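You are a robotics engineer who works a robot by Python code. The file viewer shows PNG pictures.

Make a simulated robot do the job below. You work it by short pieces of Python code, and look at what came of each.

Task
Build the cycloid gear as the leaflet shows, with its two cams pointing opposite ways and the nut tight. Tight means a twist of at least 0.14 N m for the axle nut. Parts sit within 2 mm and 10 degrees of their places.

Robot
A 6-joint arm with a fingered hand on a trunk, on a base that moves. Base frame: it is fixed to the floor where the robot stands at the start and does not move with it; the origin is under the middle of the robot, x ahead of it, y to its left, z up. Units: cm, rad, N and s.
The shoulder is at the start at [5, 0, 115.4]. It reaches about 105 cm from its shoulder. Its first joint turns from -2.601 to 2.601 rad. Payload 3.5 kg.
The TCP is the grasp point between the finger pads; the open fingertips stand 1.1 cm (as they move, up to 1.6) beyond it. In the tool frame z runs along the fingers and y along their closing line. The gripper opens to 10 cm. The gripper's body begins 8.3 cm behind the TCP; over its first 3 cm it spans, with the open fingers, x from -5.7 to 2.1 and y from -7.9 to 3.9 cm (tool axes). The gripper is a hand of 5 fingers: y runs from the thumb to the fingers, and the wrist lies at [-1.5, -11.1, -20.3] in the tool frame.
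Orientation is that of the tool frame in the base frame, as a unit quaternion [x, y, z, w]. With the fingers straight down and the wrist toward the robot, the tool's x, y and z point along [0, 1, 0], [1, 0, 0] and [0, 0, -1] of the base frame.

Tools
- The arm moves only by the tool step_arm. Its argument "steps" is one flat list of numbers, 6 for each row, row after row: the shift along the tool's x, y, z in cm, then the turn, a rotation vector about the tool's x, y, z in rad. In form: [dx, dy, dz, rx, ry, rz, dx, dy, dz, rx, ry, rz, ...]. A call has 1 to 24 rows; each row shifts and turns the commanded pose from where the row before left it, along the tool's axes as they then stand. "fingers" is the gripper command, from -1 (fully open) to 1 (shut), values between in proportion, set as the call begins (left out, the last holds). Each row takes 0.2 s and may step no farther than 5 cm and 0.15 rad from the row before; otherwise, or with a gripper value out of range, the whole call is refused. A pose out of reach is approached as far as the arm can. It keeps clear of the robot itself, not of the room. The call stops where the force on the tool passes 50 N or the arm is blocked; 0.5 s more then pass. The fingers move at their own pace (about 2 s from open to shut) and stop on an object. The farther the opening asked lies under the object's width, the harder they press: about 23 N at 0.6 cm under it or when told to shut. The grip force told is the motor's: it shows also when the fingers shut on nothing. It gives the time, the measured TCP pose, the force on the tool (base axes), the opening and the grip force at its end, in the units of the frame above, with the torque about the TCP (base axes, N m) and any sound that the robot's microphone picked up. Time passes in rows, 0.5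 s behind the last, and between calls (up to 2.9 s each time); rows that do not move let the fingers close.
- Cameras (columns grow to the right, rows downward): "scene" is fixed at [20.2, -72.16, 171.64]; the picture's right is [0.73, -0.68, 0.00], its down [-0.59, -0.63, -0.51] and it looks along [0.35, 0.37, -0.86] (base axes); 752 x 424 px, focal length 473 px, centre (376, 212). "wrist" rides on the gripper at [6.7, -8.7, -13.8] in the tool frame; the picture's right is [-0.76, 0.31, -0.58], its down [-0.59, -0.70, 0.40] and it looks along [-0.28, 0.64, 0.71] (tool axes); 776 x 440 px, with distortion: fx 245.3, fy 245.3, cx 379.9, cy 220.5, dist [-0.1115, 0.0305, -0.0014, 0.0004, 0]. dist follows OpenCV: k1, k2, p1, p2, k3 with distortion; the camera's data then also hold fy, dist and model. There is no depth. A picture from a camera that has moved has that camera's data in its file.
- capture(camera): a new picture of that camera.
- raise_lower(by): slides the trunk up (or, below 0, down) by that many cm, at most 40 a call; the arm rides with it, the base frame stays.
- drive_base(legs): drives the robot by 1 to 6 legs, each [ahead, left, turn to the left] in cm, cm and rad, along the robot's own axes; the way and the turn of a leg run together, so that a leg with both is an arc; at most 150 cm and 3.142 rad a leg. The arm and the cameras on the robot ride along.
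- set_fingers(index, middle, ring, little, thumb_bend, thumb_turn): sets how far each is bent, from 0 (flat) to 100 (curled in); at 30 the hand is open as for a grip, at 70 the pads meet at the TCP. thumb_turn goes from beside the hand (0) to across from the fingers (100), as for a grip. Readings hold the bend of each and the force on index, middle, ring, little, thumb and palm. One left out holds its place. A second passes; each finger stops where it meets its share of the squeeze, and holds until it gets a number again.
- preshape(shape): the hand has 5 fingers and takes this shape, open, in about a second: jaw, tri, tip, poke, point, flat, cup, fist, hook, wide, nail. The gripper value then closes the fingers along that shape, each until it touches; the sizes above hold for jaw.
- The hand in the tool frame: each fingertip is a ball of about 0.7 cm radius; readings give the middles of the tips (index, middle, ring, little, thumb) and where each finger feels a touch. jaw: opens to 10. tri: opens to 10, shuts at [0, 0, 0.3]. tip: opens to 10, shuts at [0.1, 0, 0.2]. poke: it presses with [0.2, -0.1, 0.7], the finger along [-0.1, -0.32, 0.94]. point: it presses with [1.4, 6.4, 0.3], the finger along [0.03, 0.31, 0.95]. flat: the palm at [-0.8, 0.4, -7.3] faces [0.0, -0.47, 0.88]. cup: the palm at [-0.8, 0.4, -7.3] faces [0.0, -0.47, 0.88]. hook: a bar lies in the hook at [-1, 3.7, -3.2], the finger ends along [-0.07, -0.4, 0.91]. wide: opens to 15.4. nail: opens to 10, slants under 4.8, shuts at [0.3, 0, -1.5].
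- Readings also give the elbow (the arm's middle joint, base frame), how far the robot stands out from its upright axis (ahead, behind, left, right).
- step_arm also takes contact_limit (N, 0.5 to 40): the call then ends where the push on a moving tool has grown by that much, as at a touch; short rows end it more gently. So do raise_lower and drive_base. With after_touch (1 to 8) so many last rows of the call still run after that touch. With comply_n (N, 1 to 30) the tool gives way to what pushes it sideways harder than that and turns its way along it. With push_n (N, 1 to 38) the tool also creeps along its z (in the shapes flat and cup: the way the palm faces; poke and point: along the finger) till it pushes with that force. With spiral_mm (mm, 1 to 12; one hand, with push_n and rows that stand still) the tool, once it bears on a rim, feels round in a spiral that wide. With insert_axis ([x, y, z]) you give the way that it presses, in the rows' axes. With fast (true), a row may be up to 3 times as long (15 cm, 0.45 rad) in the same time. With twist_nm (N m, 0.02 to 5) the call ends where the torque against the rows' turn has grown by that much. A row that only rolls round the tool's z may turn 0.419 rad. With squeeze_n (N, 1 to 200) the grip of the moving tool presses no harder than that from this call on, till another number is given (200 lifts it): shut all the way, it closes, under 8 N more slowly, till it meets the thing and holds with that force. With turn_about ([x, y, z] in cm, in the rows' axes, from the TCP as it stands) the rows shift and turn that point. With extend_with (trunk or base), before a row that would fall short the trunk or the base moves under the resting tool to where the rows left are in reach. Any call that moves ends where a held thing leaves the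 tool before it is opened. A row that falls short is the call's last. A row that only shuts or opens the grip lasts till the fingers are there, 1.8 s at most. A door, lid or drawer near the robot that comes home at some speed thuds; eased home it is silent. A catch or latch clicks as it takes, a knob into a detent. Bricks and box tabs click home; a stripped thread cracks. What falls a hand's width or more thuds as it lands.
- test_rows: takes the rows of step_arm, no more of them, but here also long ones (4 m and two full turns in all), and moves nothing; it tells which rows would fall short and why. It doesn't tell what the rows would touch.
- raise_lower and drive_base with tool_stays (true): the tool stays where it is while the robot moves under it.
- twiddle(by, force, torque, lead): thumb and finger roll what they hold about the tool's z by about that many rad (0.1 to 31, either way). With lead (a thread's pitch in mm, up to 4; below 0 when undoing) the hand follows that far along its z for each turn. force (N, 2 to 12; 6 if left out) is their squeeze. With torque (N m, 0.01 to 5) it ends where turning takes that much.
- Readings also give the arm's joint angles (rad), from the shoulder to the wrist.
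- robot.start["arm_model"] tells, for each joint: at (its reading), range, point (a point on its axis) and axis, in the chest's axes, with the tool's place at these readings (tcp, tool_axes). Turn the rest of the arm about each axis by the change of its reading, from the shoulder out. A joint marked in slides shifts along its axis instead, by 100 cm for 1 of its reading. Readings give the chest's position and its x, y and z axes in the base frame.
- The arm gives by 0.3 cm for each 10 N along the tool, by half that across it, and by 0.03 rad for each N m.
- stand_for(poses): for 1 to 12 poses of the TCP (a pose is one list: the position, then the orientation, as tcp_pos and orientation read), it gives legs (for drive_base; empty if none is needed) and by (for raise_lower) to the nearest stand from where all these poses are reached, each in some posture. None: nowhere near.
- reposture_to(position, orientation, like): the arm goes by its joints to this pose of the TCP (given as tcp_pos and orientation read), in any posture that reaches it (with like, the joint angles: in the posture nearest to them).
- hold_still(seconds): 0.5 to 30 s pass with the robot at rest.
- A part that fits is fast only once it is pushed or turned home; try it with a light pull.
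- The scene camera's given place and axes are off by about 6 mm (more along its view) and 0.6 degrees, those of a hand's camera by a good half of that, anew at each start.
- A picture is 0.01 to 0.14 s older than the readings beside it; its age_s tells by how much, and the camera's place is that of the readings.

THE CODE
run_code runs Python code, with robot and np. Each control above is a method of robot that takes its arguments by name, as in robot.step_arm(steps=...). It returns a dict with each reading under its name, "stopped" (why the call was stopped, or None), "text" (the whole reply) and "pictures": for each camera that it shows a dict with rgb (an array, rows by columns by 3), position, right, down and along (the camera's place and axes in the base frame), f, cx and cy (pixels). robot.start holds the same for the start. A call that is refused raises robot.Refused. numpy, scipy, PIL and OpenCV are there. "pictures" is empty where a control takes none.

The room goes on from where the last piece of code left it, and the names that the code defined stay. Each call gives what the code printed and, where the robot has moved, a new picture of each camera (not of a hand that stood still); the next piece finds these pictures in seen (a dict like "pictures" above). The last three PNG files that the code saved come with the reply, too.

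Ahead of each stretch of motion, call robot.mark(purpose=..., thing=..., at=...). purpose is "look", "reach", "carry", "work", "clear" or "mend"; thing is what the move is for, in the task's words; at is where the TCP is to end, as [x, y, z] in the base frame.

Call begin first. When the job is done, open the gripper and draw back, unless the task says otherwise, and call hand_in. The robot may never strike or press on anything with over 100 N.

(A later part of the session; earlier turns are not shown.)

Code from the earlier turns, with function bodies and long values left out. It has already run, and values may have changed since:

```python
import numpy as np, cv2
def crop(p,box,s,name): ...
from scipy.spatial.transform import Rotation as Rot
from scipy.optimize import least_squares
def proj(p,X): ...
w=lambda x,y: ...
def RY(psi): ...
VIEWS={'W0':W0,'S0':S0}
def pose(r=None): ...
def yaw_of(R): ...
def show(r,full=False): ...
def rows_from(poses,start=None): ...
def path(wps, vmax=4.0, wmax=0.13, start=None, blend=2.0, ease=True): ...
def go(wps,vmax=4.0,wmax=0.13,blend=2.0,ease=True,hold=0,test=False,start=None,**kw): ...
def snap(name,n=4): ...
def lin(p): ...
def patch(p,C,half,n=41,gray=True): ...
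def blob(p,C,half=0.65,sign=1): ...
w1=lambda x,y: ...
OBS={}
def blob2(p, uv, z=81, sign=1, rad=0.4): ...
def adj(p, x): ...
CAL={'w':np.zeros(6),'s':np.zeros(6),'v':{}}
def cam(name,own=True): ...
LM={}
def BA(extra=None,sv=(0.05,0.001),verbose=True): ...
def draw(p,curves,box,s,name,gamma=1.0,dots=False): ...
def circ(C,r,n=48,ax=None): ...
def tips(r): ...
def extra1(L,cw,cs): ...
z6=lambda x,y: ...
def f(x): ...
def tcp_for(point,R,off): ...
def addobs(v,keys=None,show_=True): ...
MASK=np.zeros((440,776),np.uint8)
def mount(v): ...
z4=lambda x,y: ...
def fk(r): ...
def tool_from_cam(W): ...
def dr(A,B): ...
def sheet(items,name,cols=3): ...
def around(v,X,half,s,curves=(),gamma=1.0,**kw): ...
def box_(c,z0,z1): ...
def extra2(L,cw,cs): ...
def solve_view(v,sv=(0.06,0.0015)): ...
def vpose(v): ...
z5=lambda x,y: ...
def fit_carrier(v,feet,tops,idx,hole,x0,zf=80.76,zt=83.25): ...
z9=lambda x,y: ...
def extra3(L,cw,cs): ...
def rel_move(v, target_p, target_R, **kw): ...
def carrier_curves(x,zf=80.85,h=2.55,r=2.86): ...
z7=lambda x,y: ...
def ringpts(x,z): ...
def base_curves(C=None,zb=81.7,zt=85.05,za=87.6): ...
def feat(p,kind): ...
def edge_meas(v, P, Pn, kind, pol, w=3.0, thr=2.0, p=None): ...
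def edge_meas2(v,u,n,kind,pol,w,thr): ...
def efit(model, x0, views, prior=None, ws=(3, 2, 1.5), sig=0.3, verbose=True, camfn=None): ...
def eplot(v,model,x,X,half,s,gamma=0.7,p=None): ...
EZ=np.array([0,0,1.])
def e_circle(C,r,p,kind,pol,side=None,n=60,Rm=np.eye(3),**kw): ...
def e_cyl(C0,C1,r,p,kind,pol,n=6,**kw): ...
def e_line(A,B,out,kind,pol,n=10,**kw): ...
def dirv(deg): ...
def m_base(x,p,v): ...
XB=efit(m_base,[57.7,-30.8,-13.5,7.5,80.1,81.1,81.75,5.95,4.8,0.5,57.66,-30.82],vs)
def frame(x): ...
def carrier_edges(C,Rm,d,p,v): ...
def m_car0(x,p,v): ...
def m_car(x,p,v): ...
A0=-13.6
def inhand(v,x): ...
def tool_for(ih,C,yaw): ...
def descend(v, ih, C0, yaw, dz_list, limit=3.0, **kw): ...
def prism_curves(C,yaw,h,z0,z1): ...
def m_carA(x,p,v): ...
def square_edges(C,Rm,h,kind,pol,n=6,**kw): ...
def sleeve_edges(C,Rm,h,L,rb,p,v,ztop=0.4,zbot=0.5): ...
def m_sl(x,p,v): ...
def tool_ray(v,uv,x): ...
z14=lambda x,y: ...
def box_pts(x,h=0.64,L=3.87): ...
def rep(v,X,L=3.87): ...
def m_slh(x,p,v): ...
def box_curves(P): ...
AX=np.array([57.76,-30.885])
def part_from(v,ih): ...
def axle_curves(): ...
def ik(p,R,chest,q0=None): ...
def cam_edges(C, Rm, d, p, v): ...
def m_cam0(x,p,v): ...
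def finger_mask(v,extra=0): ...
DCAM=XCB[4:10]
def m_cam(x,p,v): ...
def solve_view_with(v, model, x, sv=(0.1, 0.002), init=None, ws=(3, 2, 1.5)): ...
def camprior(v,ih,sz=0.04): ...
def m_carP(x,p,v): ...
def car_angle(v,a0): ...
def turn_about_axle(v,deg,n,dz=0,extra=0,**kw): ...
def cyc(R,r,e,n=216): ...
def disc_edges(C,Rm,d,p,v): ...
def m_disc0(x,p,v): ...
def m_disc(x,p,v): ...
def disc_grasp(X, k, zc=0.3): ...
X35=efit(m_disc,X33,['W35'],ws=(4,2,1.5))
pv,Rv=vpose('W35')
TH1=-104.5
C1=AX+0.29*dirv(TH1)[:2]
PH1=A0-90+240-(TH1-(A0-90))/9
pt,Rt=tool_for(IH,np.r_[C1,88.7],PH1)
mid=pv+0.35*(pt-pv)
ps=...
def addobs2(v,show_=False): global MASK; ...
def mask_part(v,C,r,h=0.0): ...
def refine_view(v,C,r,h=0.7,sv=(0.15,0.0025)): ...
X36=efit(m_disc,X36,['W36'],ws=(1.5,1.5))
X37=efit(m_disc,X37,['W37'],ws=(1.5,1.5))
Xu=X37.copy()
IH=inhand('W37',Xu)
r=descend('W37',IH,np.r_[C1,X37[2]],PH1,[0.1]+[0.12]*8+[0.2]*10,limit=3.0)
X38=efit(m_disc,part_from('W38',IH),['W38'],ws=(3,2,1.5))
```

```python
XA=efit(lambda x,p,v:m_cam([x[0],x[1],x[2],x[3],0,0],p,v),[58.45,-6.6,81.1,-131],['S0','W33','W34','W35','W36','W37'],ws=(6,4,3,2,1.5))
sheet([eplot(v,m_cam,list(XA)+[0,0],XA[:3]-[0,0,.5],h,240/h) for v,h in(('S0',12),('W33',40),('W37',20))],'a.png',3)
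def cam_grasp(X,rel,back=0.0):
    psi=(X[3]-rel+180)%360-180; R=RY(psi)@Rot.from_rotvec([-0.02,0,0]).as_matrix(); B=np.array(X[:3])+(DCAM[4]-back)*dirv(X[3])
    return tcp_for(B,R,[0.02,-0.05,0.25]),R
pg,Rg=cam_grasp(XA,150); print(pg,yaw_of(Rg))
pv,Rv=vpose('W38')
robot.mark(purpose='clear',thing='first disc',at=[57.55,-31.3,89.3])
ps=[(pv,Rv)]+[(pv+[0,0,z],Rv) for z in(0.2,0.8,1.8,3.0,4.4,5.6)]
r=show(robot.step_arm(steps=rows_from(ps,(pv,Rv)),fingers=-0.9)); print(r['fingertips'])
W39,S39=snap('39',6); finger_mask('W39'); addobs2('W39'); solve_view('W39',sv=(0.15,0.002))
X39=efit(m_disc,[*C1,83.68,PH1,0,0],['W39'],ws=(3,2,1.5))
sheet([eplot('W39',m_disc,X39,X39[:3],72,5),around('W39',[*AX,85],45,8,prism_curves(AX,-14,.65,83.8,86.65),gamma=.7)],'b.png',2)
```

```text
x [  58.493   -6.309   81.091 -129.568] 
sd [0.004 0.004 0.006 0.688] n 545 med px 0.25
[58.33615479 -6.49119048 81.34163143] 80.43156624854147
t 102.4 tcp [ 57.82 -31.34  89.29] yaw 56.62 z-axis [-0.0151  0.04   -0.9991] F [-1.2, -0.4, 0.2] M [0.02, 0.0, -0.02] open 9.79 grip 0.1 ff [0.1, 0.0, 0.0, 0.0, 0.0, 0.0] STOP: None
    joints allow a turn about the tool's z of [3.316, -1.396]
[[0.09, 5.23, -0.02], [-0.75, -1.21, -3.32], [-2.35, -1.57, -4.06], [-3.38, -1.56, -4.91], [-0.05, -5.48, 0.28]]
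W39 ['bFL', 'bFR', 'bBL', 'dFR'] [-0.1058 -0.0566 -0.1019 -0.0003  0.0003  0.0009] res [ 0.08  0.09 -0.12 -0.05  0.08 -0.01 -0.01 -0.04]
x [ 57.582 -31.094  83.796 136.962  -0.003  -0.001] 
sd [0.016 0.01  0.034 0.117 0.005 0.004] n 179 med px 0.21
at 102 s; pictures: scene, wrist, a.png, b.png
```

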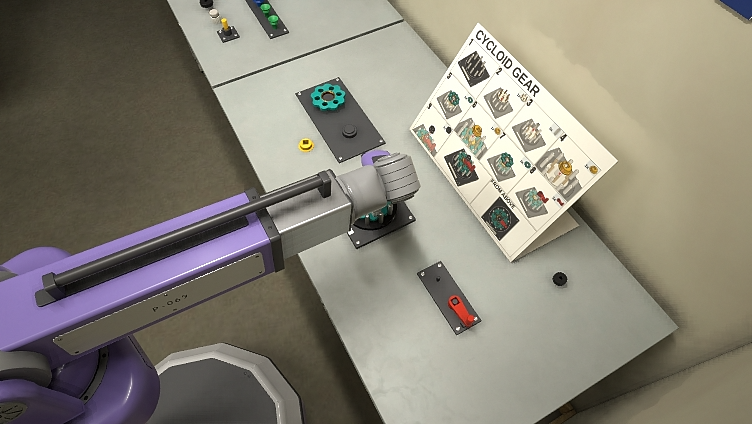

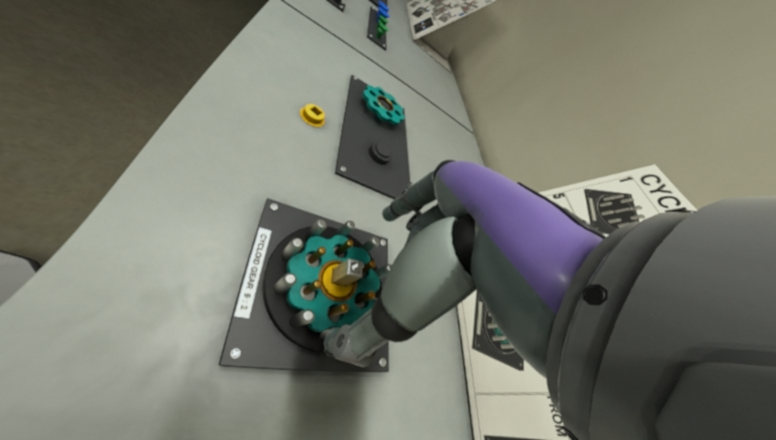

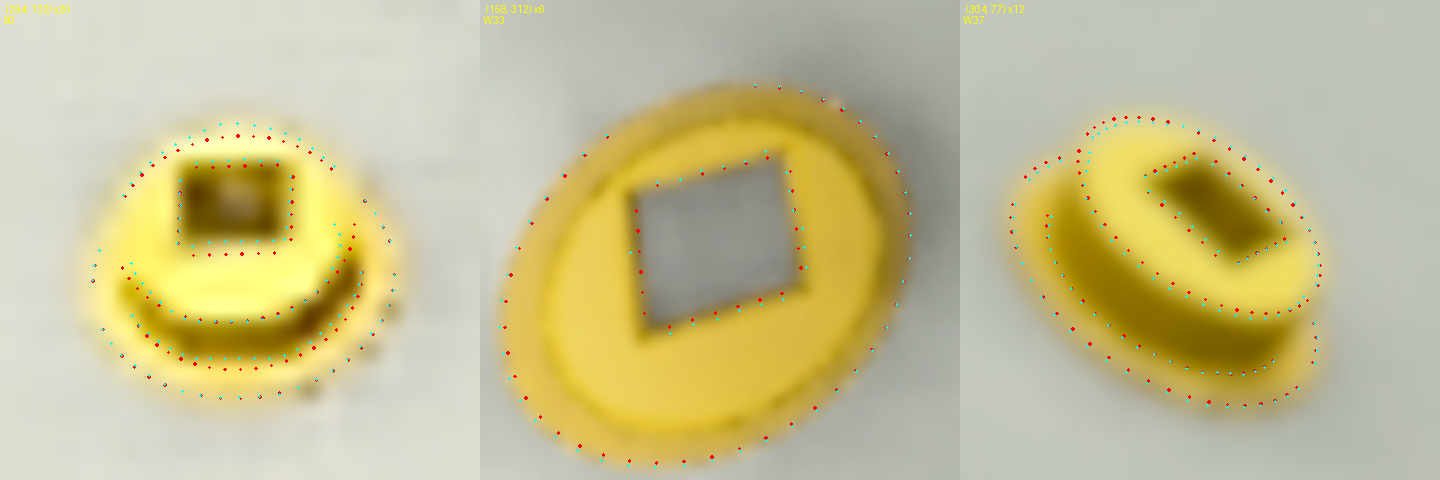

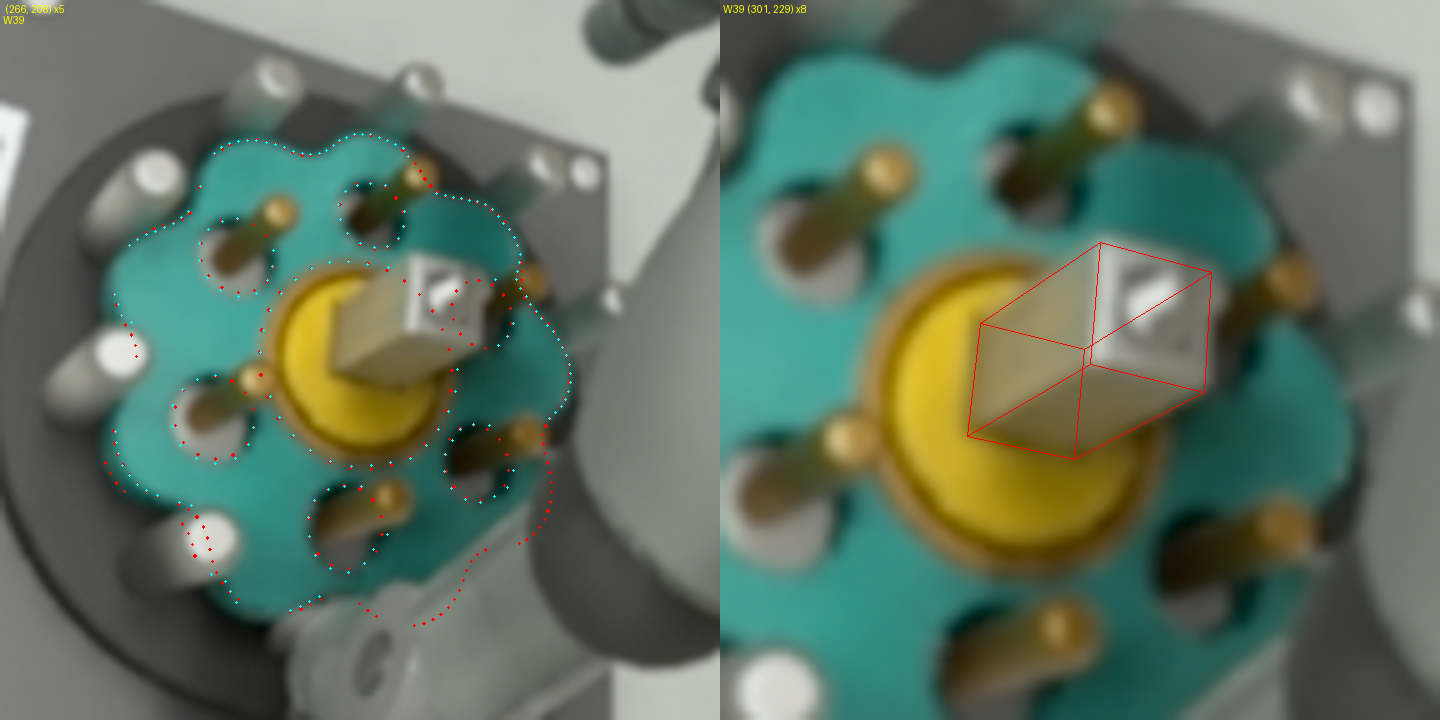

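```python
robot.mark(purpose='reach',thing='second cam',at=[float(x) for x in pg])
pv,Rv=vpose('W39')
r=go([([57.9,-20,89.3],RY(68)),(pg+[0,0,4.0],Rg)],start=(pv,Rv),vmax=3.0,blend=2.5,fingers=0.1,hold=1); print(r['fingertips'])
W40,S40=snap('40',6); finger_mask('W40'); addobs2('W40',True); solve_view('W40',sv=(0.15,0.002))
X40=efit(m_cam,list(XA)+[0,0],['W40'],prior=lambda x:[x[4]/.001,x[5]/.001,(x[2]-81.09)/0.05],ws=(4,3,2,1.5))
sheet([eplot('W40',m_cam,X40,X40[:3],36,10),around('S40',[*AX,84],30,12)],'a.png',2)
```

```text
t 105.0 tcp [58.7  -6.44 85.44] yaw 80.25 z-axis [ 0.0092  0.0133 -0.9999] F [-0.2, 0.6, -0.8] M [0.01, 0.02, -0.01] open 4.54 grip 0.0 ff [0.1, 0.0, 0.0, 0.0, 0.0, 0.0] STOP: None
    joints allow a turn about the tool's z of [3.665, -1.571]
[[-0.02, 3.0, 0.35], [-0.8, -0.98, -3.19], [-2.46, -1.68, -4.08], [-3.38, -1.56, -4.91], [0.0, -3.08, 0.38]]
W40 dFR [346.6 407. ] [3.68 1.99]
W40 ['dFR'] [-0.2522 -0.099   0.0544  0.0004 -0.0006  0.0005] res [-0.04 -0.02]
x [  58.533   -6.329   80.96  -127.159   -0.      -0.   ] 
sd [0.019 0.019 0.046 1.282 0.001 0.001] n 102 med px 0.12
at 105 s; pictures: scene, wrist, a.png
```

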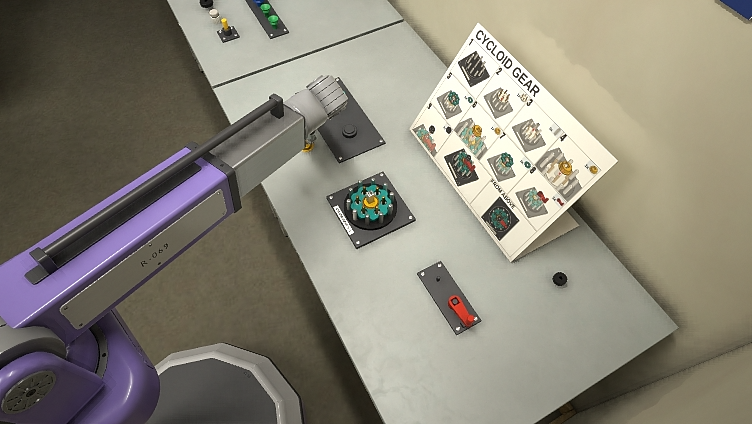

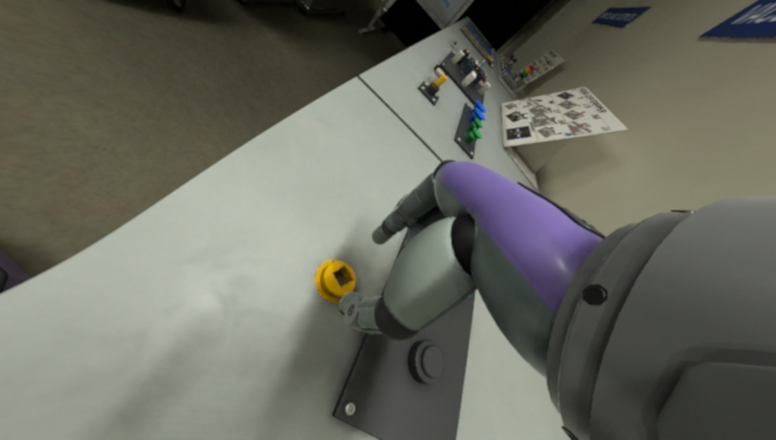

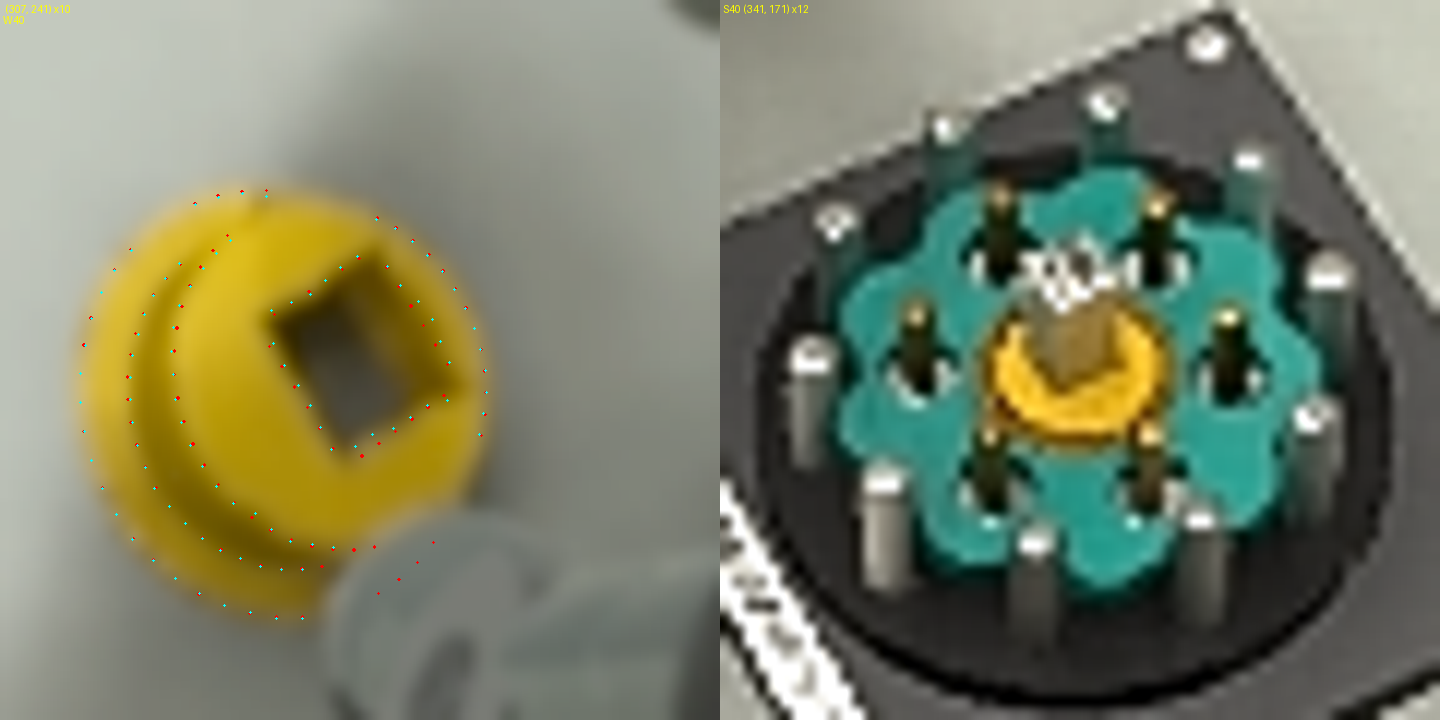

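```python
def vprior(v,y,sxy=0.2,sz=0.07,sr=0.002):
    W=VIEWS[v]; M=np.array([W['right'],W['down'],W['along']]).T
    return np.r_[(M@y[:3])/[sxy,sxy,sz],y[3:]/sr]
def solve_view(v,sv=None):
    ks=[k for k in OBS if v in OBS[k] and k in LM]
    s=least_squares(lambda y:np.r_[vprior(v,y),np.ravel([(proj(adj(VIEWS[v],CAL['w']+y),LM[k])-OBS[k][v])/0.25 for k in ks])],np.zeros(6),loss='soft_l1',f_scale=2); CAL['v'][v]=s.x
    print(v,ks,'world shift',(vprior(v,s.x)[:3]*[.2,.2,.07]).round(2),'max res %.2f'%(np.abs(s.fun[6:]*0.25).max() if ks else 0))
def solve_view_with(v,model,x,ws=(3,2,1.5),sv=None,init=None):
    ks=[k for k in OBS if v in OBS[k] and k in LM]; camfn=lambda y,v_:adj(VIEWS[v],CAL['w']+y)
    pr=lambda y:np.r_[vprior(v,y),np.ravel([(proj(camfn(y,v),LM[k])-OBS[k][v])/0.25 for k in ks])]
    y0=init if init is not None else CAL['v'].get(v,np.zeros(6))
    CAL['v'][v]=efit(lambda y,p,v_:model(x,p,v_),y0,[v],prior=pr,camfn=camfn,ws=ws,sig=0.5,verbose=False); print(v,'world shift',(vprior(v,CAL['v'][v])[:3]*[.2,.2,.07]).round(2))
solve_view('W40')
X40=efit(m_cam,list(XA)+[0,0],['W40'],prior=lambda x:[x[4]/.001,x[5]/.001,(x[2]-81.09)/0.03],ws=(4,3,2,1.5)); X40[3]=-128.8; X40[2]=81.09
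pg,Rg=cam_grasp(X40,150); pg[2]=81.27; print(pg,yaw_of(Rg),vpose('W40')[0])
pv,Rv=vpose('W40'); ps=path([(pg+[0,0,0.6],Rg)],vmax=1.2,start=(pv,Rv))+[(pg+[0,0,z],Rg) for z in(0.4,0.25,0.1,0)]
r=show(robot.step_arm(steps=rows_from(ps,(pv,Rv)),contact_limit=1.5)); print(r['fingertips'])
W41,S41=snap('41',6); finger_mask('W41'); addobs2('W41'); solve_view_with('W41',m_cam,X40,init=CAL['v']['W40'],ws=(4,3,2,1.5))
pv,Rv=vpose('W41'); print(pv,'boss top in tool',Rv.T@(X40[:3]+DCAM[4]*dirv(X40[3])-pv))
eplot('W41',m_cam,X40,X40[:3],45,8).save('a.png')
```

```text
W40 ['dFR'] world shift [-0.31  0.08 -0.02] max res 0.03
x [  58.456   -6.317   81.081 -127.148   -0.      -0.   ] 
sd [0.012 0.012 0.026 1.285 0.001 0.001] n 102 med px 0.12
[58.30099211 -6.50100066 81.27      ] 81.19999999999999 [58.40910878 -6.45776187 85.31972365]
t 107.7 tcp [58.59 -6.41 81.28] yaw 81.28 z-axis [ 0.0034  0.0178 -0.9998] F [-0.6, 0.3, -0.8] M [-0.02, 0.01, -0.01] open 4.54 grip 0.0 ff [0.0, 0.0, 0.0, 0.0, 0.1, 0.0] STOP: None
    joints allow a turn about the tool's z of [4.014, -1.745]
[[-0.02, 3.0, 0.35], [-0.8, -0.98, -3.19], [-2.46, -1.68, -4.08], [-3.38, -1.56, -4.91], [0.0, -3.08, 0.38]]
W41 world shift [-0.14  0.   -0.09]
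[58.24724131 -6.38602765 81.26165187] boss top in tool [-0.05138987 -0.15360805  0.1685688 ]
at 108 s; pictures: scene, wrist, a.png
```

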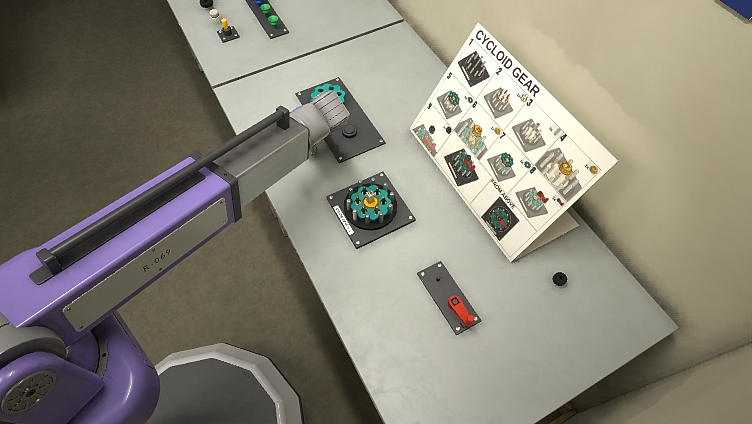

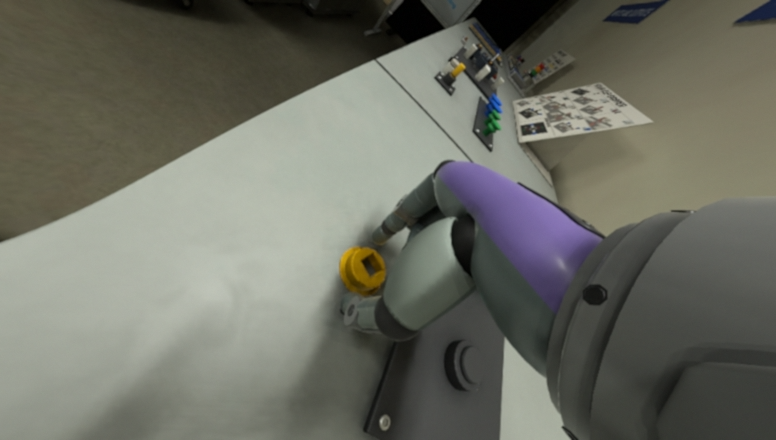

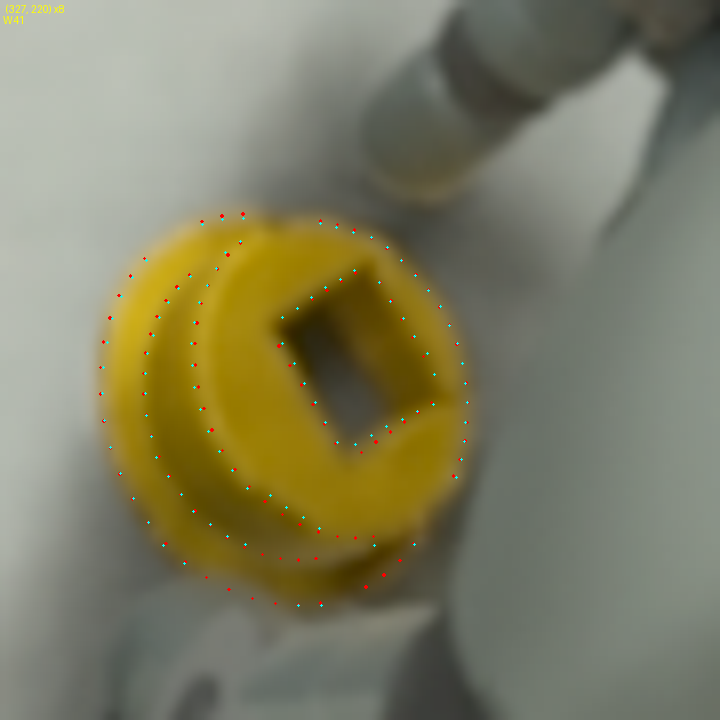

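```python
r=show(robot.step_arm(steps=[-0.06,-0.08,0.02,0,0,0]+[0]*6*6,fingers=0.62,squeeze_n=10)); print(r['fingertips'],r['bend'])
W42,S42=snap('42',6); finger_mask('W42'); addobs2('W42'); solve_view('W42')
X42=efit(m_cam,X40,['W42'],prior=lambda x:[x[4]/.05,x[5]/.05,(x[2]-81.09)/0.06],ws=(4,3,2,1.5)); print(inhand('W42',X42)[0],inhand('W42',X42)[1][:,2])
eplot('W42',m_cam,X42,X42[:3],45,8).save('a.png')
```

```text
t 109.6 tcp [58.59 -6.42 81.28] yaw 81.28 z-axis [ 0.0034  0.0178 -0.9998] F [0.5, 0.0, 0.4] M [-0.02, -0.01, 0.03] open 2.27 grip 9.9 ff [11.3, 0.0, 0.1, 0.0, 11.3, 0.0] STOP: None
    mean force [-0.01, 0.2, 0.22]
    touch [[0.0, 1.29, 0.29], None, None, None, [0.04, -1.62, 0.25]]
    joints allow a turn about the tool's z of [4.014, -1.745]
[[0.05, 1.76, 0.4], [-0.79, -1.64, -4.57], [-2.28, -1.96, -5.26], [-3.16, -1.85, -6.11], [0.04, -2.17, 0.28]] [60.0, 99.0, 100.0, 100.0, 59.0, 100.0]
W42 ['dFR'] world shift [-0.23  0.02 -0.02] max res 0.02
x [  58.401   -6.319   81.096 -130.663   -0.016   -0.036] 
sd [0.021 0.025 0.042 1.632 0.012 0.008] n 72 med px 0.15
[-0.21304097  0.08626017  0.23844639] [ 0.04126162  0.02863943 -0.99873783]
at 110 s; pictures: scene, wrist, a.png
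```

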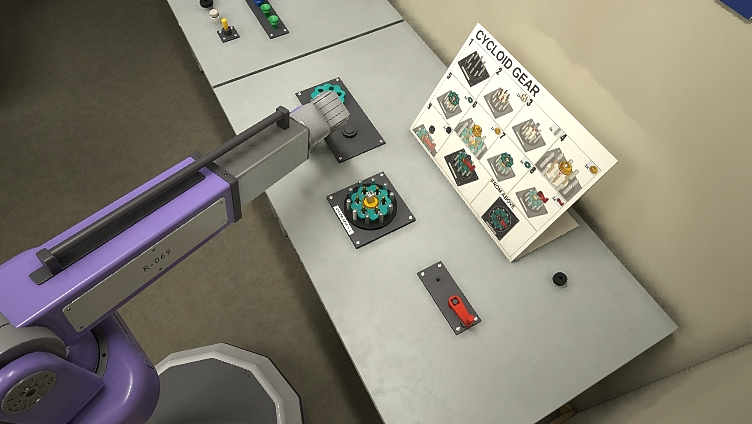

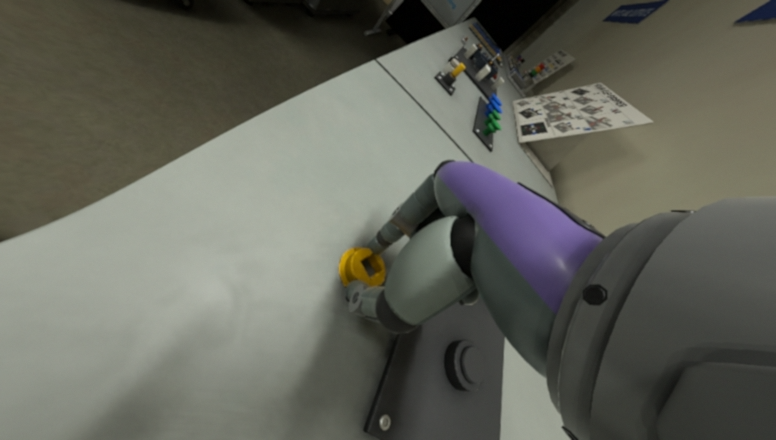

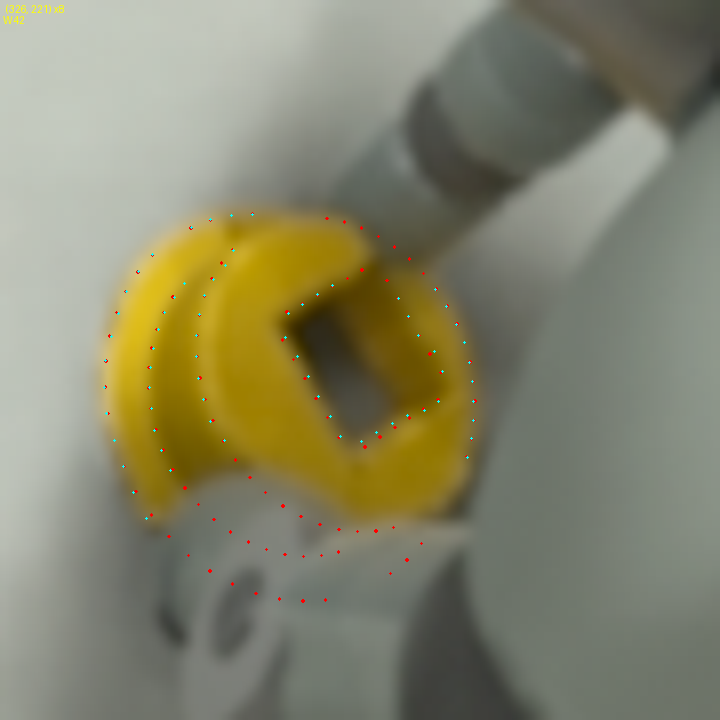

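```python
def m_sq(x,p,v,zb=83.78):
    C=np.array([x[0],x[1],86.65]); Rm=Rot.from_euler('z',x[2],degrees=True).as_matrix(); vw=Rm.T@(p['position']-C); h=x[3]; E=[]
    for k,e in enumerate(square_edges(C-[0,0,86.65-zb],Rm,h+0.03,'yellow',1,n=8,thr=6)):
        if vw@dirv(90*k)>3: E.append(e)
    for k,e in enumerate(square_edges(C,Rm,h-0.05,'teal',1,n=8,thr=6)):
        if vw@dirv(90*k)<-1: E.append(e)
    for k in range(4):
        if (vw@dirv(90*k)>h)!=(vw@dirv(90*k+90)>h):
            q=C+Rm@(h*np.sqrt(2)*dirv(90*k+45)); E.append(e_line(q-1.9*EZ,q-2.8*EZ,q-C,'yellow',1,n=6,thr=6)); E.append(e_line(q-0.2*EZ,q-1.0*EZ,q-C,'teal',1,n=6,thr=6))
    return E
for vs_ in(['W39'],['W38'],['S40'],['W39','W38','S40']): XQ=efit(m_sq,[*AX,-14,0.65],vs_,ws=(2,1.5,1.5))
sheet([eplot(v,m_sq,XQ,[*AX,85],h,240/h) for v,h in(('W39',24),('W38',30),('S40',10))],'a.png',3)
IH=inhand('W42',X42); pv,Rv=vpose('W42'); Y2=76.0
pt,Rt=tool_for(IH,np.r_[AX,89.2],Y2); print(pt,yaw_of(Rt))
robot.mark(purpose='carry',thing='second cam onto the sleeve, pointing the other way',at=[float(pt[0]),float(pt[1]),85.1])
m1=np.array([58.3,-10,87.0]); m2=np.array([58.0,-21,89.7])
ps=[(pv+[0,0,z],Rv) for z in(0.4,1.3)]+path([(m1,RY(45)),(m2,RY(-20)),(pt,Rt)],vmax=2.4,wmax=0.145,blend=2.0,start=(pv+[0,0,1.3],Rv)); rows=rows_from(ps,(pv,Rv)); print(len(ps),np.abs(np.linalg.norm(np.reshape(rows,(-1,6))[:,3:],axis=1)).max())
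print(robot.test_rows(steps=rows[:144])['text'])
```

```text
x [ 57.818 -30.844 -16.813   0.7  ] 
sd [0.021 0.01  1.648 0.006] n 47 med px 0.31
Traceback (most recent call last):
  File "code66", line 12, in <module>
    for vs_ in(['W39'],['W38'],['S40'],['W39','W38','S40']): XQ=efit(m_sq,[*AX,-14,0.65],vs_,ws=(2,1.5,1.5))
                                                                ~~~~^^^^^^^^^^^^^^^^^^^^^^^^^^^^^^^^^^^^^^^^
  File "code28", line 47, in efit
    s=least_squares(f,x,loss='cauchy',f_scale=1.5,x_scale='jac',diff_step=None); x=s.x
  File "code28", line 44, in f
    r.append((((np.atleast_2d(proj(p,e['P']))-m)*n).sum(1)[ok])/sig*e.get('w',1))
                ~~~~~~~~~~~~~~~~~~~~~~~~~~~~~^~
ValueError: operands could not be broadcast together with shapes (6,2) (8,2)
at 110 s; pictures: none, as the robot has not moved
```

```python
def m_sq(x,p,v,zb=83.78):
    C=np.array([x[0],x[1],86.65]); Rm=Rot.from_euler('z',x[2],degrees=True).as_matrix(); h=x[3]; E=[]
    vw=Rot.from_euler('z',-15,degrees=True).as_matrix().T@(VIEWS[v]['position']-np.r_[AX,86.65])
    for k,e in enumerate(square_edges(C-[0,0,86.65-zb],Rm,h+0.03,'yellow',1,n=8,thr=6)):
        if vw@dirv(90*k)>3: E.append(e)
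    for k,e in enumerate(square_edges(C,Rm,h-0.05,'teal',1,n=8,thr=6)):
        if vw@dirv(90*k)<-1: E.append(e)
    for k in range(4):
        if (vw@dirv(90*k)>.65)!=(vw@dirv(90*k+90)>.65):
            q=C+Rm@(h*np.sqrt(2)*dirv(90*k+45)); E.append(e_line(q-1.9*EZ,q-2.8*EZ,q-C,'yellow',1,n=6,thr=6)); E.append(e_line(q-0.2*EZ,q-1.0*EZ,q-C,'teal',1,n=6,thr=6))
    return E
for vs_ in(['W39'],['W38'],['S40'],['W39','W38','S40']): XQ=efit(m_sq,[*AX,-14,0.65],vs_,ws=(2,1.5,1.5))
sheet([eplot(v,m_sq,XQ,[*AX,85],h,240/h) for v,h in(('W39',24),('W38',30),('S40',10))],'a.png',3)
IH=inhand('W42',X42); pv,Rv=vpose('W42'); Y2=75.0
pt,Rt=tool_for(IH,np.r_[AX,89.2],Y2); print(pt,yaw_of(Rt))
m1=np.array([58.3,-10,87.0]); m2=np.array([58.0,-21,89.7])
ps=[(pv+[0,0,z],Rv) for z in(0.4,1.3)]+path([(m1,RY(45)),(m2,RY(-20)),(pt,Rt)],vmax=2.4,wmax=0.145,blend=2.0,start=(pv+[0,0,1.3],Rv)); rows=rows_from(ps,(pv,Rv)); print(len(ps),np.abs(np.linalg.norm(np.reshape(rows,(-1,6))[:,3:],axis=1)).max())
print(robot.test_rows(steps=rows[:144])['text'])
```

```text
x [ 57.818 -30.844 -16.813   0.7  ] 
sd [0.021 0.01  1.648 0.006] n 47 med px 0.31
x [ 57.75  -30.836 -14.697   0.692] 
sd [0.014 0.009 1.384 0.007] n 31 med px 0.22
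x [ 57.825 -30.725 -18.648   0.698] 
sd [0.019 0.02  2.271 0.013] n 46 med px 0.15
x [ 57.794 -30.823 -16.189   0.711] 
sd [0.01  0.007 0.911 0.005] n 126 med px 0.36
[ 57.92734106 -30.7369541   89.4444654 ] -73.1829097725638
23 0.1403005590988992
every row is in reach
fingertips at the last pose, as now bent (base frame): [[58.9, -32.6, 88.9], [56.9, -29.6, 93.7], [55.3, -29.7, 94.3], [54.5, -30.1, 95.2], [57.8, -28.8, 88.9]]
at 110 s; pictures: scene, wrist, a.png
```

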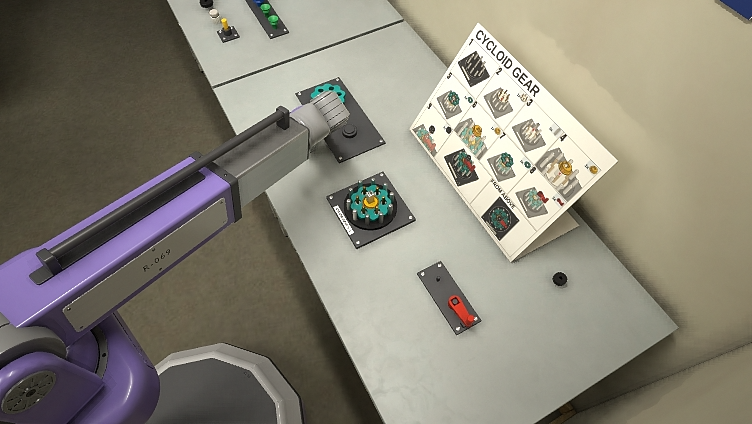

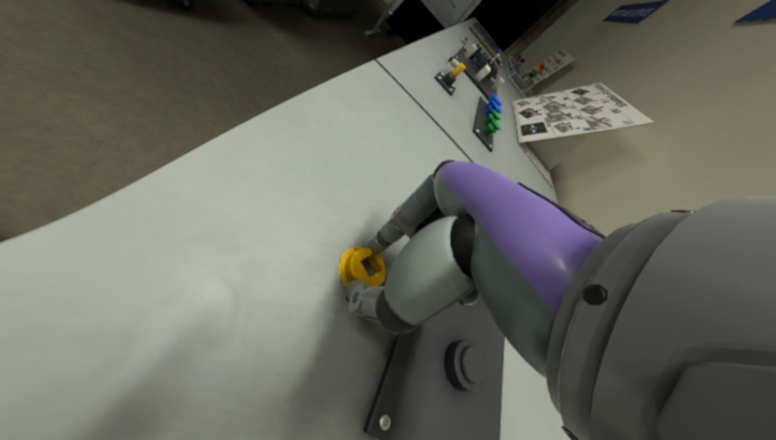

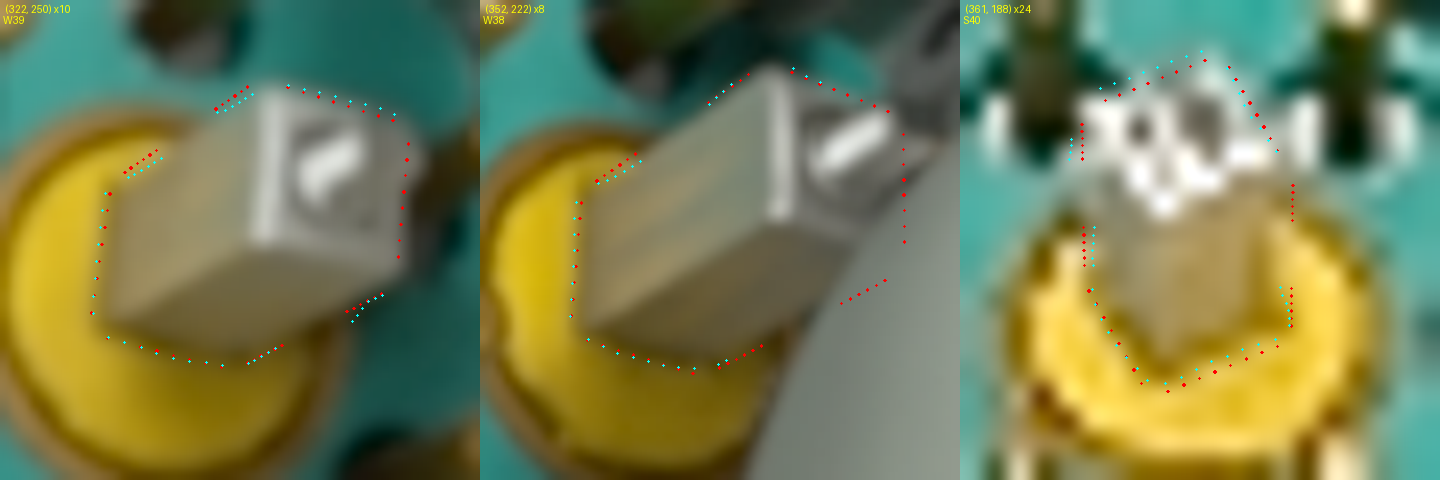

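```python
robot.mark(purpose='carry',thing='second cam onto the sleeve, pointing the other way',at=[float(pt[0]),float(pt[1]),85.1])
r=show(robot.step_arm(steps=rows+[0]*6)); print(r['fingertips'])
W43,S43=snap('43',8); finger_mask('W43'); addobs2('W43',True); solve_view('W43')
X43=efit(m_cam,part_from('W43',IH),['W43'],prior=lambda x:[(inhand('W43',x)[0][2]-0.28)/0.05],ws=(4,3,2,1.5)); print(inhand('W43',X43)[0],inhand('W43',X43)[1][:,2])
sheet([eplot('W43',m_cam,X43,X43[:3],45,8),around('W43',[*AX,86],60,6,prism_curves(AX,-15.5,.65,83.8,86.65),gamma=.8)],'a.png',2)
```

```text
t 114.8 tcp [ 58.42 -30.79  89.26] yaw -73.01 z-axis [ 0.0495 -0.0067 -0.9988] F [0.2, -0.3, 0.6] M [0.05, -0.02, -0.03] open 2.27 grip 9.8 ff [11.1, 0.0, 0.0, 0.1, 11.0, 0.0] STOP: None
    touch [[-0.01, 1.28, 0.25], None, None, None, [0.11, -1.72, 0.24]]
    joints allow a turn about the tool's z of [1.222, -3.84]
[[-0.05, 1.76, 0.28], [-0.83, -1.53, -4.91], [-2.28, -1.87, -5.4], [-3.26, -1.67, -6.21], [0.09, -2.21, 0.27]]
W43 bFL [307.  410.1] [-1.1  -0.03]
W43 bBR [345.2 217.2] [-0.74 -0.42]
W43 bBL [226.8 264.3] [-1.07 -0.33]
W43 dBR [ 27.5 259.4] [-1.91 -0.52]
W43 ['bFL', 'bBR', 'bBL', 'dBR'] world shift [-0.09 -0.04  0.02] max res 0.18
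x [ 58.141 -30.534  89.839  79.066   0.103  -0.115] 
sd [0.015 0.055 0.076 1.326 0.014 0.014] n 44 med px 0.25
[ 0.12947288 -0.51329186 -0.57997353] [-0.09365797  0.08851244 -0.99166211]
at 115 s; pictures: scene, wrist, a.png
```

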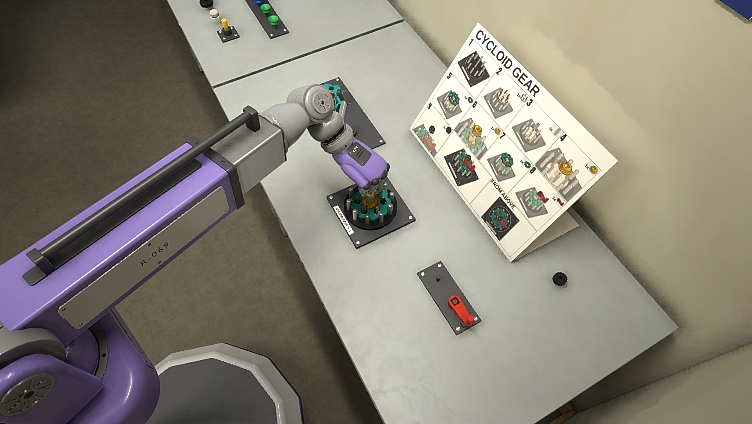

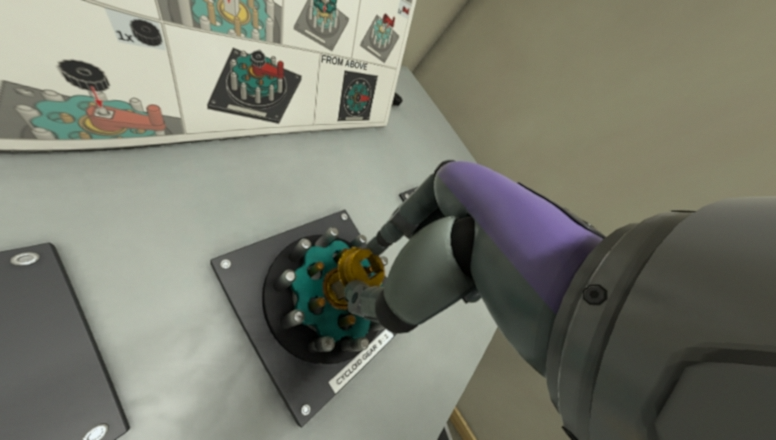

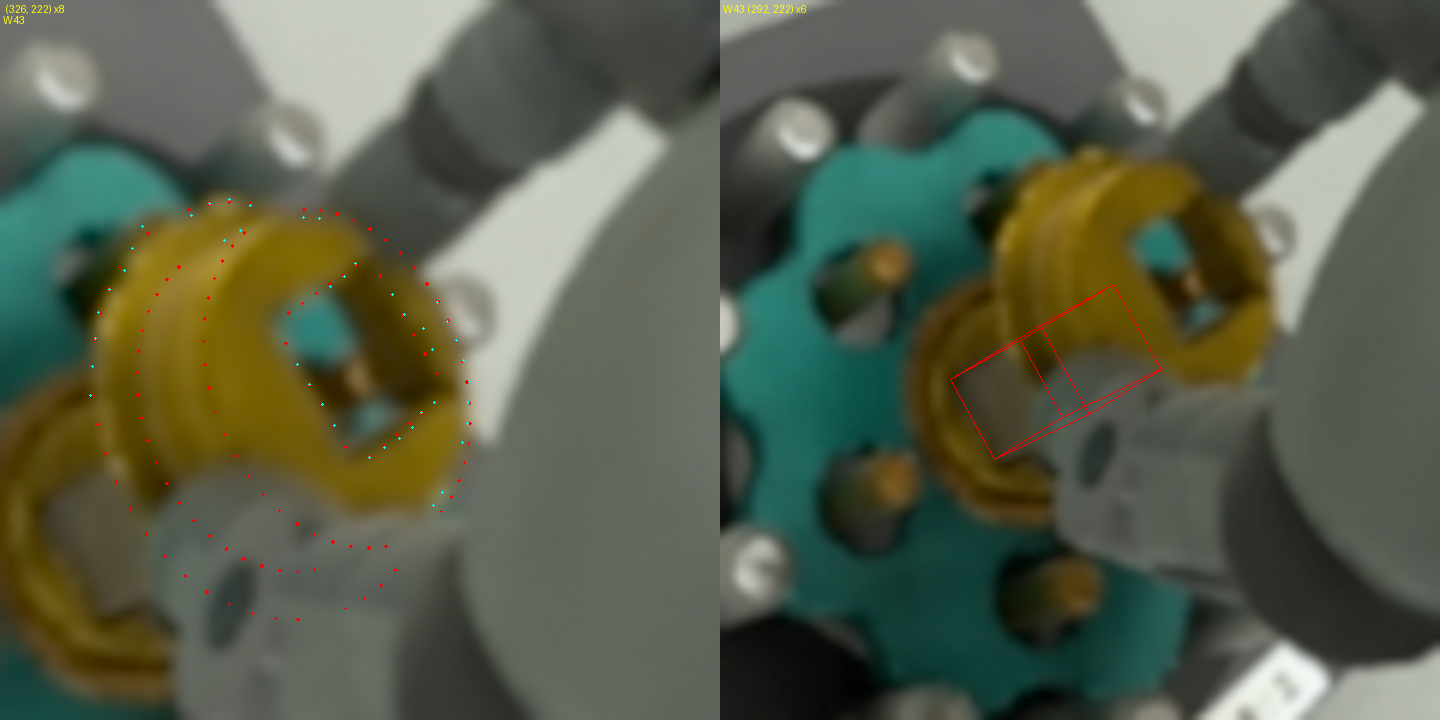

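```python
def hard(r): return np.tile(np.ravel(r)/10.,100)
def m_camH(x,p,v):
    E=m_cam(x,p,v); C,Rm=frame(x); vw=Rm.T@(VIEWS[v]['position']-C); out=[]
    for k in range(4):
        e=E[k]
        if vw@dirv(90*k)>0: e.update(kind='yellow',pol=1,thr=6)
        out.append(e)
    E[4]['thr']=3; E[8]['thr']=3
    return out+E[4:]
def fit_cam_hand(v,ih,z,ws=(2,1.5,1.5),st=0.03):
    def pr(x):
        q=inhand(v,x); return hard(np.r_[(q[0][2]-z)/0.03,(q[1][:,2]-ih[1][:,2])[:2]/st])
    X=efit(m_camH,part_from(v,ih),[v],prior=pr,ws=ws); q=inhand(v,X); print('in hand',q[0].round(3),q[1][:,2].round(3),'boss',(q[0]+DCAM[4]*q[1][:,0]).round(2),'yaw rel %.1f'%(X[3]-yaw_of(vpose(v)[1]))); return X
X42b=fit_cam_hand('W42',IH,0.25); X43=fit_cam_hand('W43',IH,0.25)
sheet([eplot('W43',m_camH,X43,X43[:3],30,12,gamma=.6),around('S43',[*AX,87],20,18,[circ(X43[:3]+DCAM[4]*dirv(X43[3])-[0,0,1],1.85)],gamma=.7)],'a.png',2)
crop(VIEWS['W43'],(0,0,400,160),3.6,'b.png')
```

```text
x [  58.408   -6.32    81.087 -131.181   -0.011   -0.037] 
sd [0.014 0.017 0.026 1.408 0.01  0.008] n 370 med px 0.00
in hand [-0.22   0.086  0.248] [ 0.041  0.024 -0.999] boss [-0.07 -0.16  0.25] yaw rel -212.4
x [ 58.023 -31.132  89.034  72.907   0.033  -0.046] 
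sd [0.011 0.025 0.029 1.652 0.013 0.015] n 348 med px 0.03
in hand [-0.197  0.004  0.223] [-0.007  0.042 -0.999] boss [-0.03 -0.24  0.21] yaw rel 145.9
at 115 s; pictures: a.png, b.png
```

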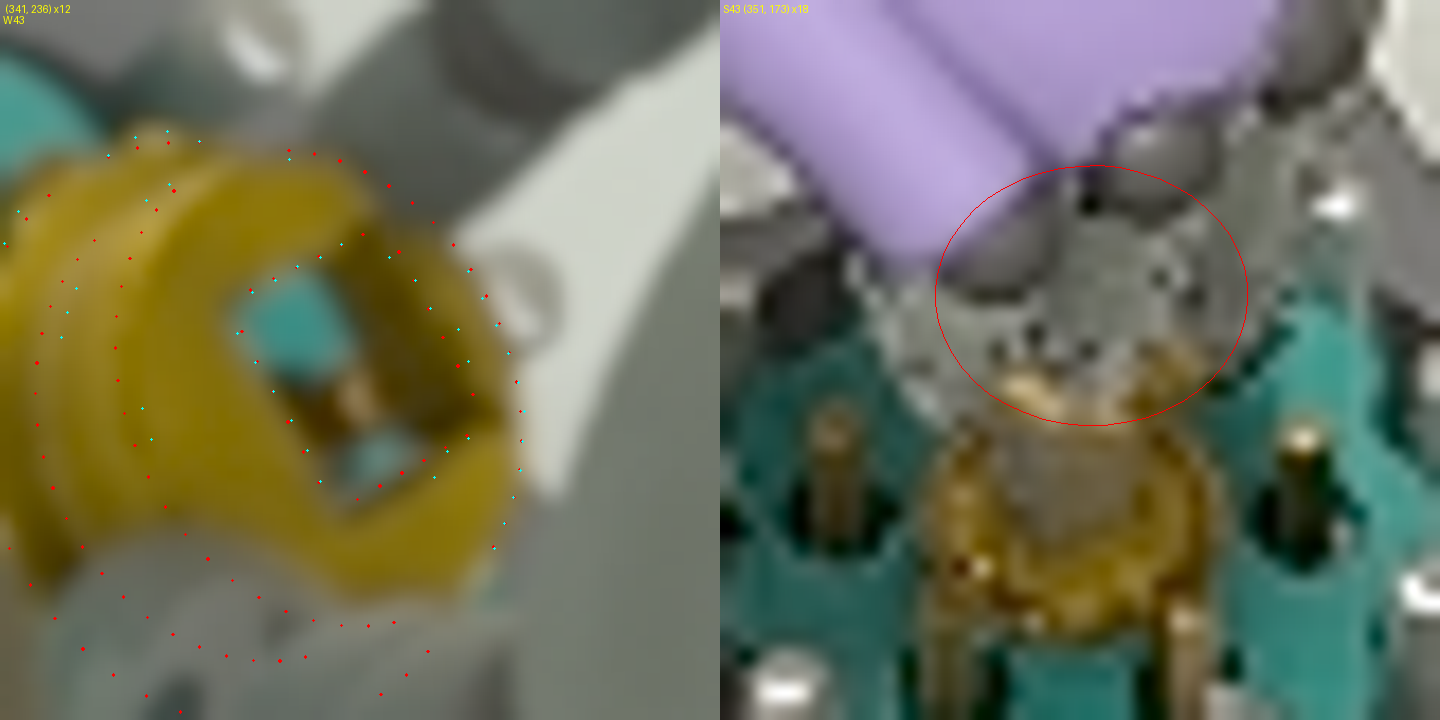

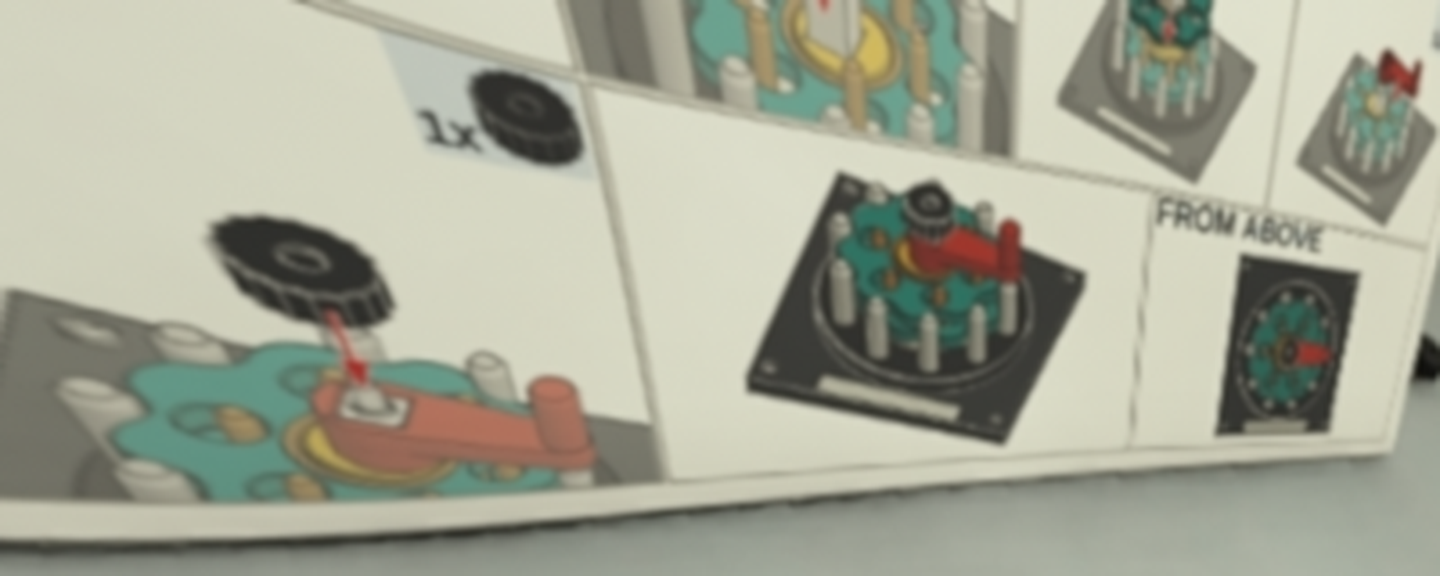

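```python
def mk_ih(pos,up,yawrel):
    z=np.array([up[0],up[1],-1.]); z/=np.linalg.norm(z); a=np.radians(yawrel); x=np.array([np.sin(a),np.cos(a),0.]); x-=z*(x@z); x/=np.linalg.norm(x)
    return np.array(pos,float),np.c_[x,np.cross(z,x),z]
print(mk_ih([0,0,0],[-0.007,0.042],145.9)[1].round(3),inhand('W43',X43)[1].round(3))
IH=mk_ih([-0.2,0.02,0.235],[0.012,0.025],147.8); Y2=74.5
r=descend('W43',IH,np.r_[AX,89.03],Y2,[0.05,0.2,0.3,0.3]+[0.15]*6+[0.3]*8+[0.15]*3,limit=2.5); print(r['fingertips'])
W44,S44=snap('44',6); finger_mask('W44'); addobs2('W44'); solve_view('W44')
X44=part_from('W44',IH); print(X44)
sheet([around('W44',X44[:3],45,8,prism_curves(AX,-15.5,.65,84.8,86.65)+[circ(X44[:3]+DCAM[4]*dirv(X44[3]),1.47)],gamma=.6),around('W44',X44[:3],45,8,gamma=.6)],'a.png',2)
```

```text
[[ 0.561 -0.828 -0.007]
 [-0.827 -0.561  0.042]
 [-0.039 -0.018 -0.999]] [[ 0.562 -0.827 -0.007]
 [-0.826 -0.562  0.042]
 [-0.039 -0.018 -0.999]]
t 119.3 tcp [ 58.15 -30.68  85.25] yaw -73.44 z-axis [ 0.0134 -0.0223 -0.9997] F [-0.2, -0.1, 0.8] M [0.03, 0.01, -0.03] open 2.27 grip 10.1 ff [11.0, 0.0, 0.0, 0.0, 11.1, 0.0] STOP: stopped in row 20: the force on the tool changed by as much as was asked; the commanded pose now lies on the row's line, as far along as the tool got
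    touch [[0.06, 1.2, 0.28], None, None, None, [0.06, -1.69, 0.24]]
    joints allow a turn about the tool's z of [1.396, -3.84]
    stopped in row 20 the force on the tool changed by as much as was asked; the commanded pose now lies on the row's line, as far along as the tool got
[[-0.05, 1.76, 0.28], [-0.83, -1.53, -4.91], [-2.28, -1.87, -5.4], [-3.26, -1.67, -6.21], [0.09, -2.21, 0.27]]
W44 ['bFL', 'bBR', 'bBL', 'cBL'] world shift [-0.01 -0.04 -0.04] max res 0.25
[ 57.78703202 -30.9156318   84.96811686  74.41998506   0.0001074    0.00276777]
at 119 s; pictures: scene, wrist, a.png
```

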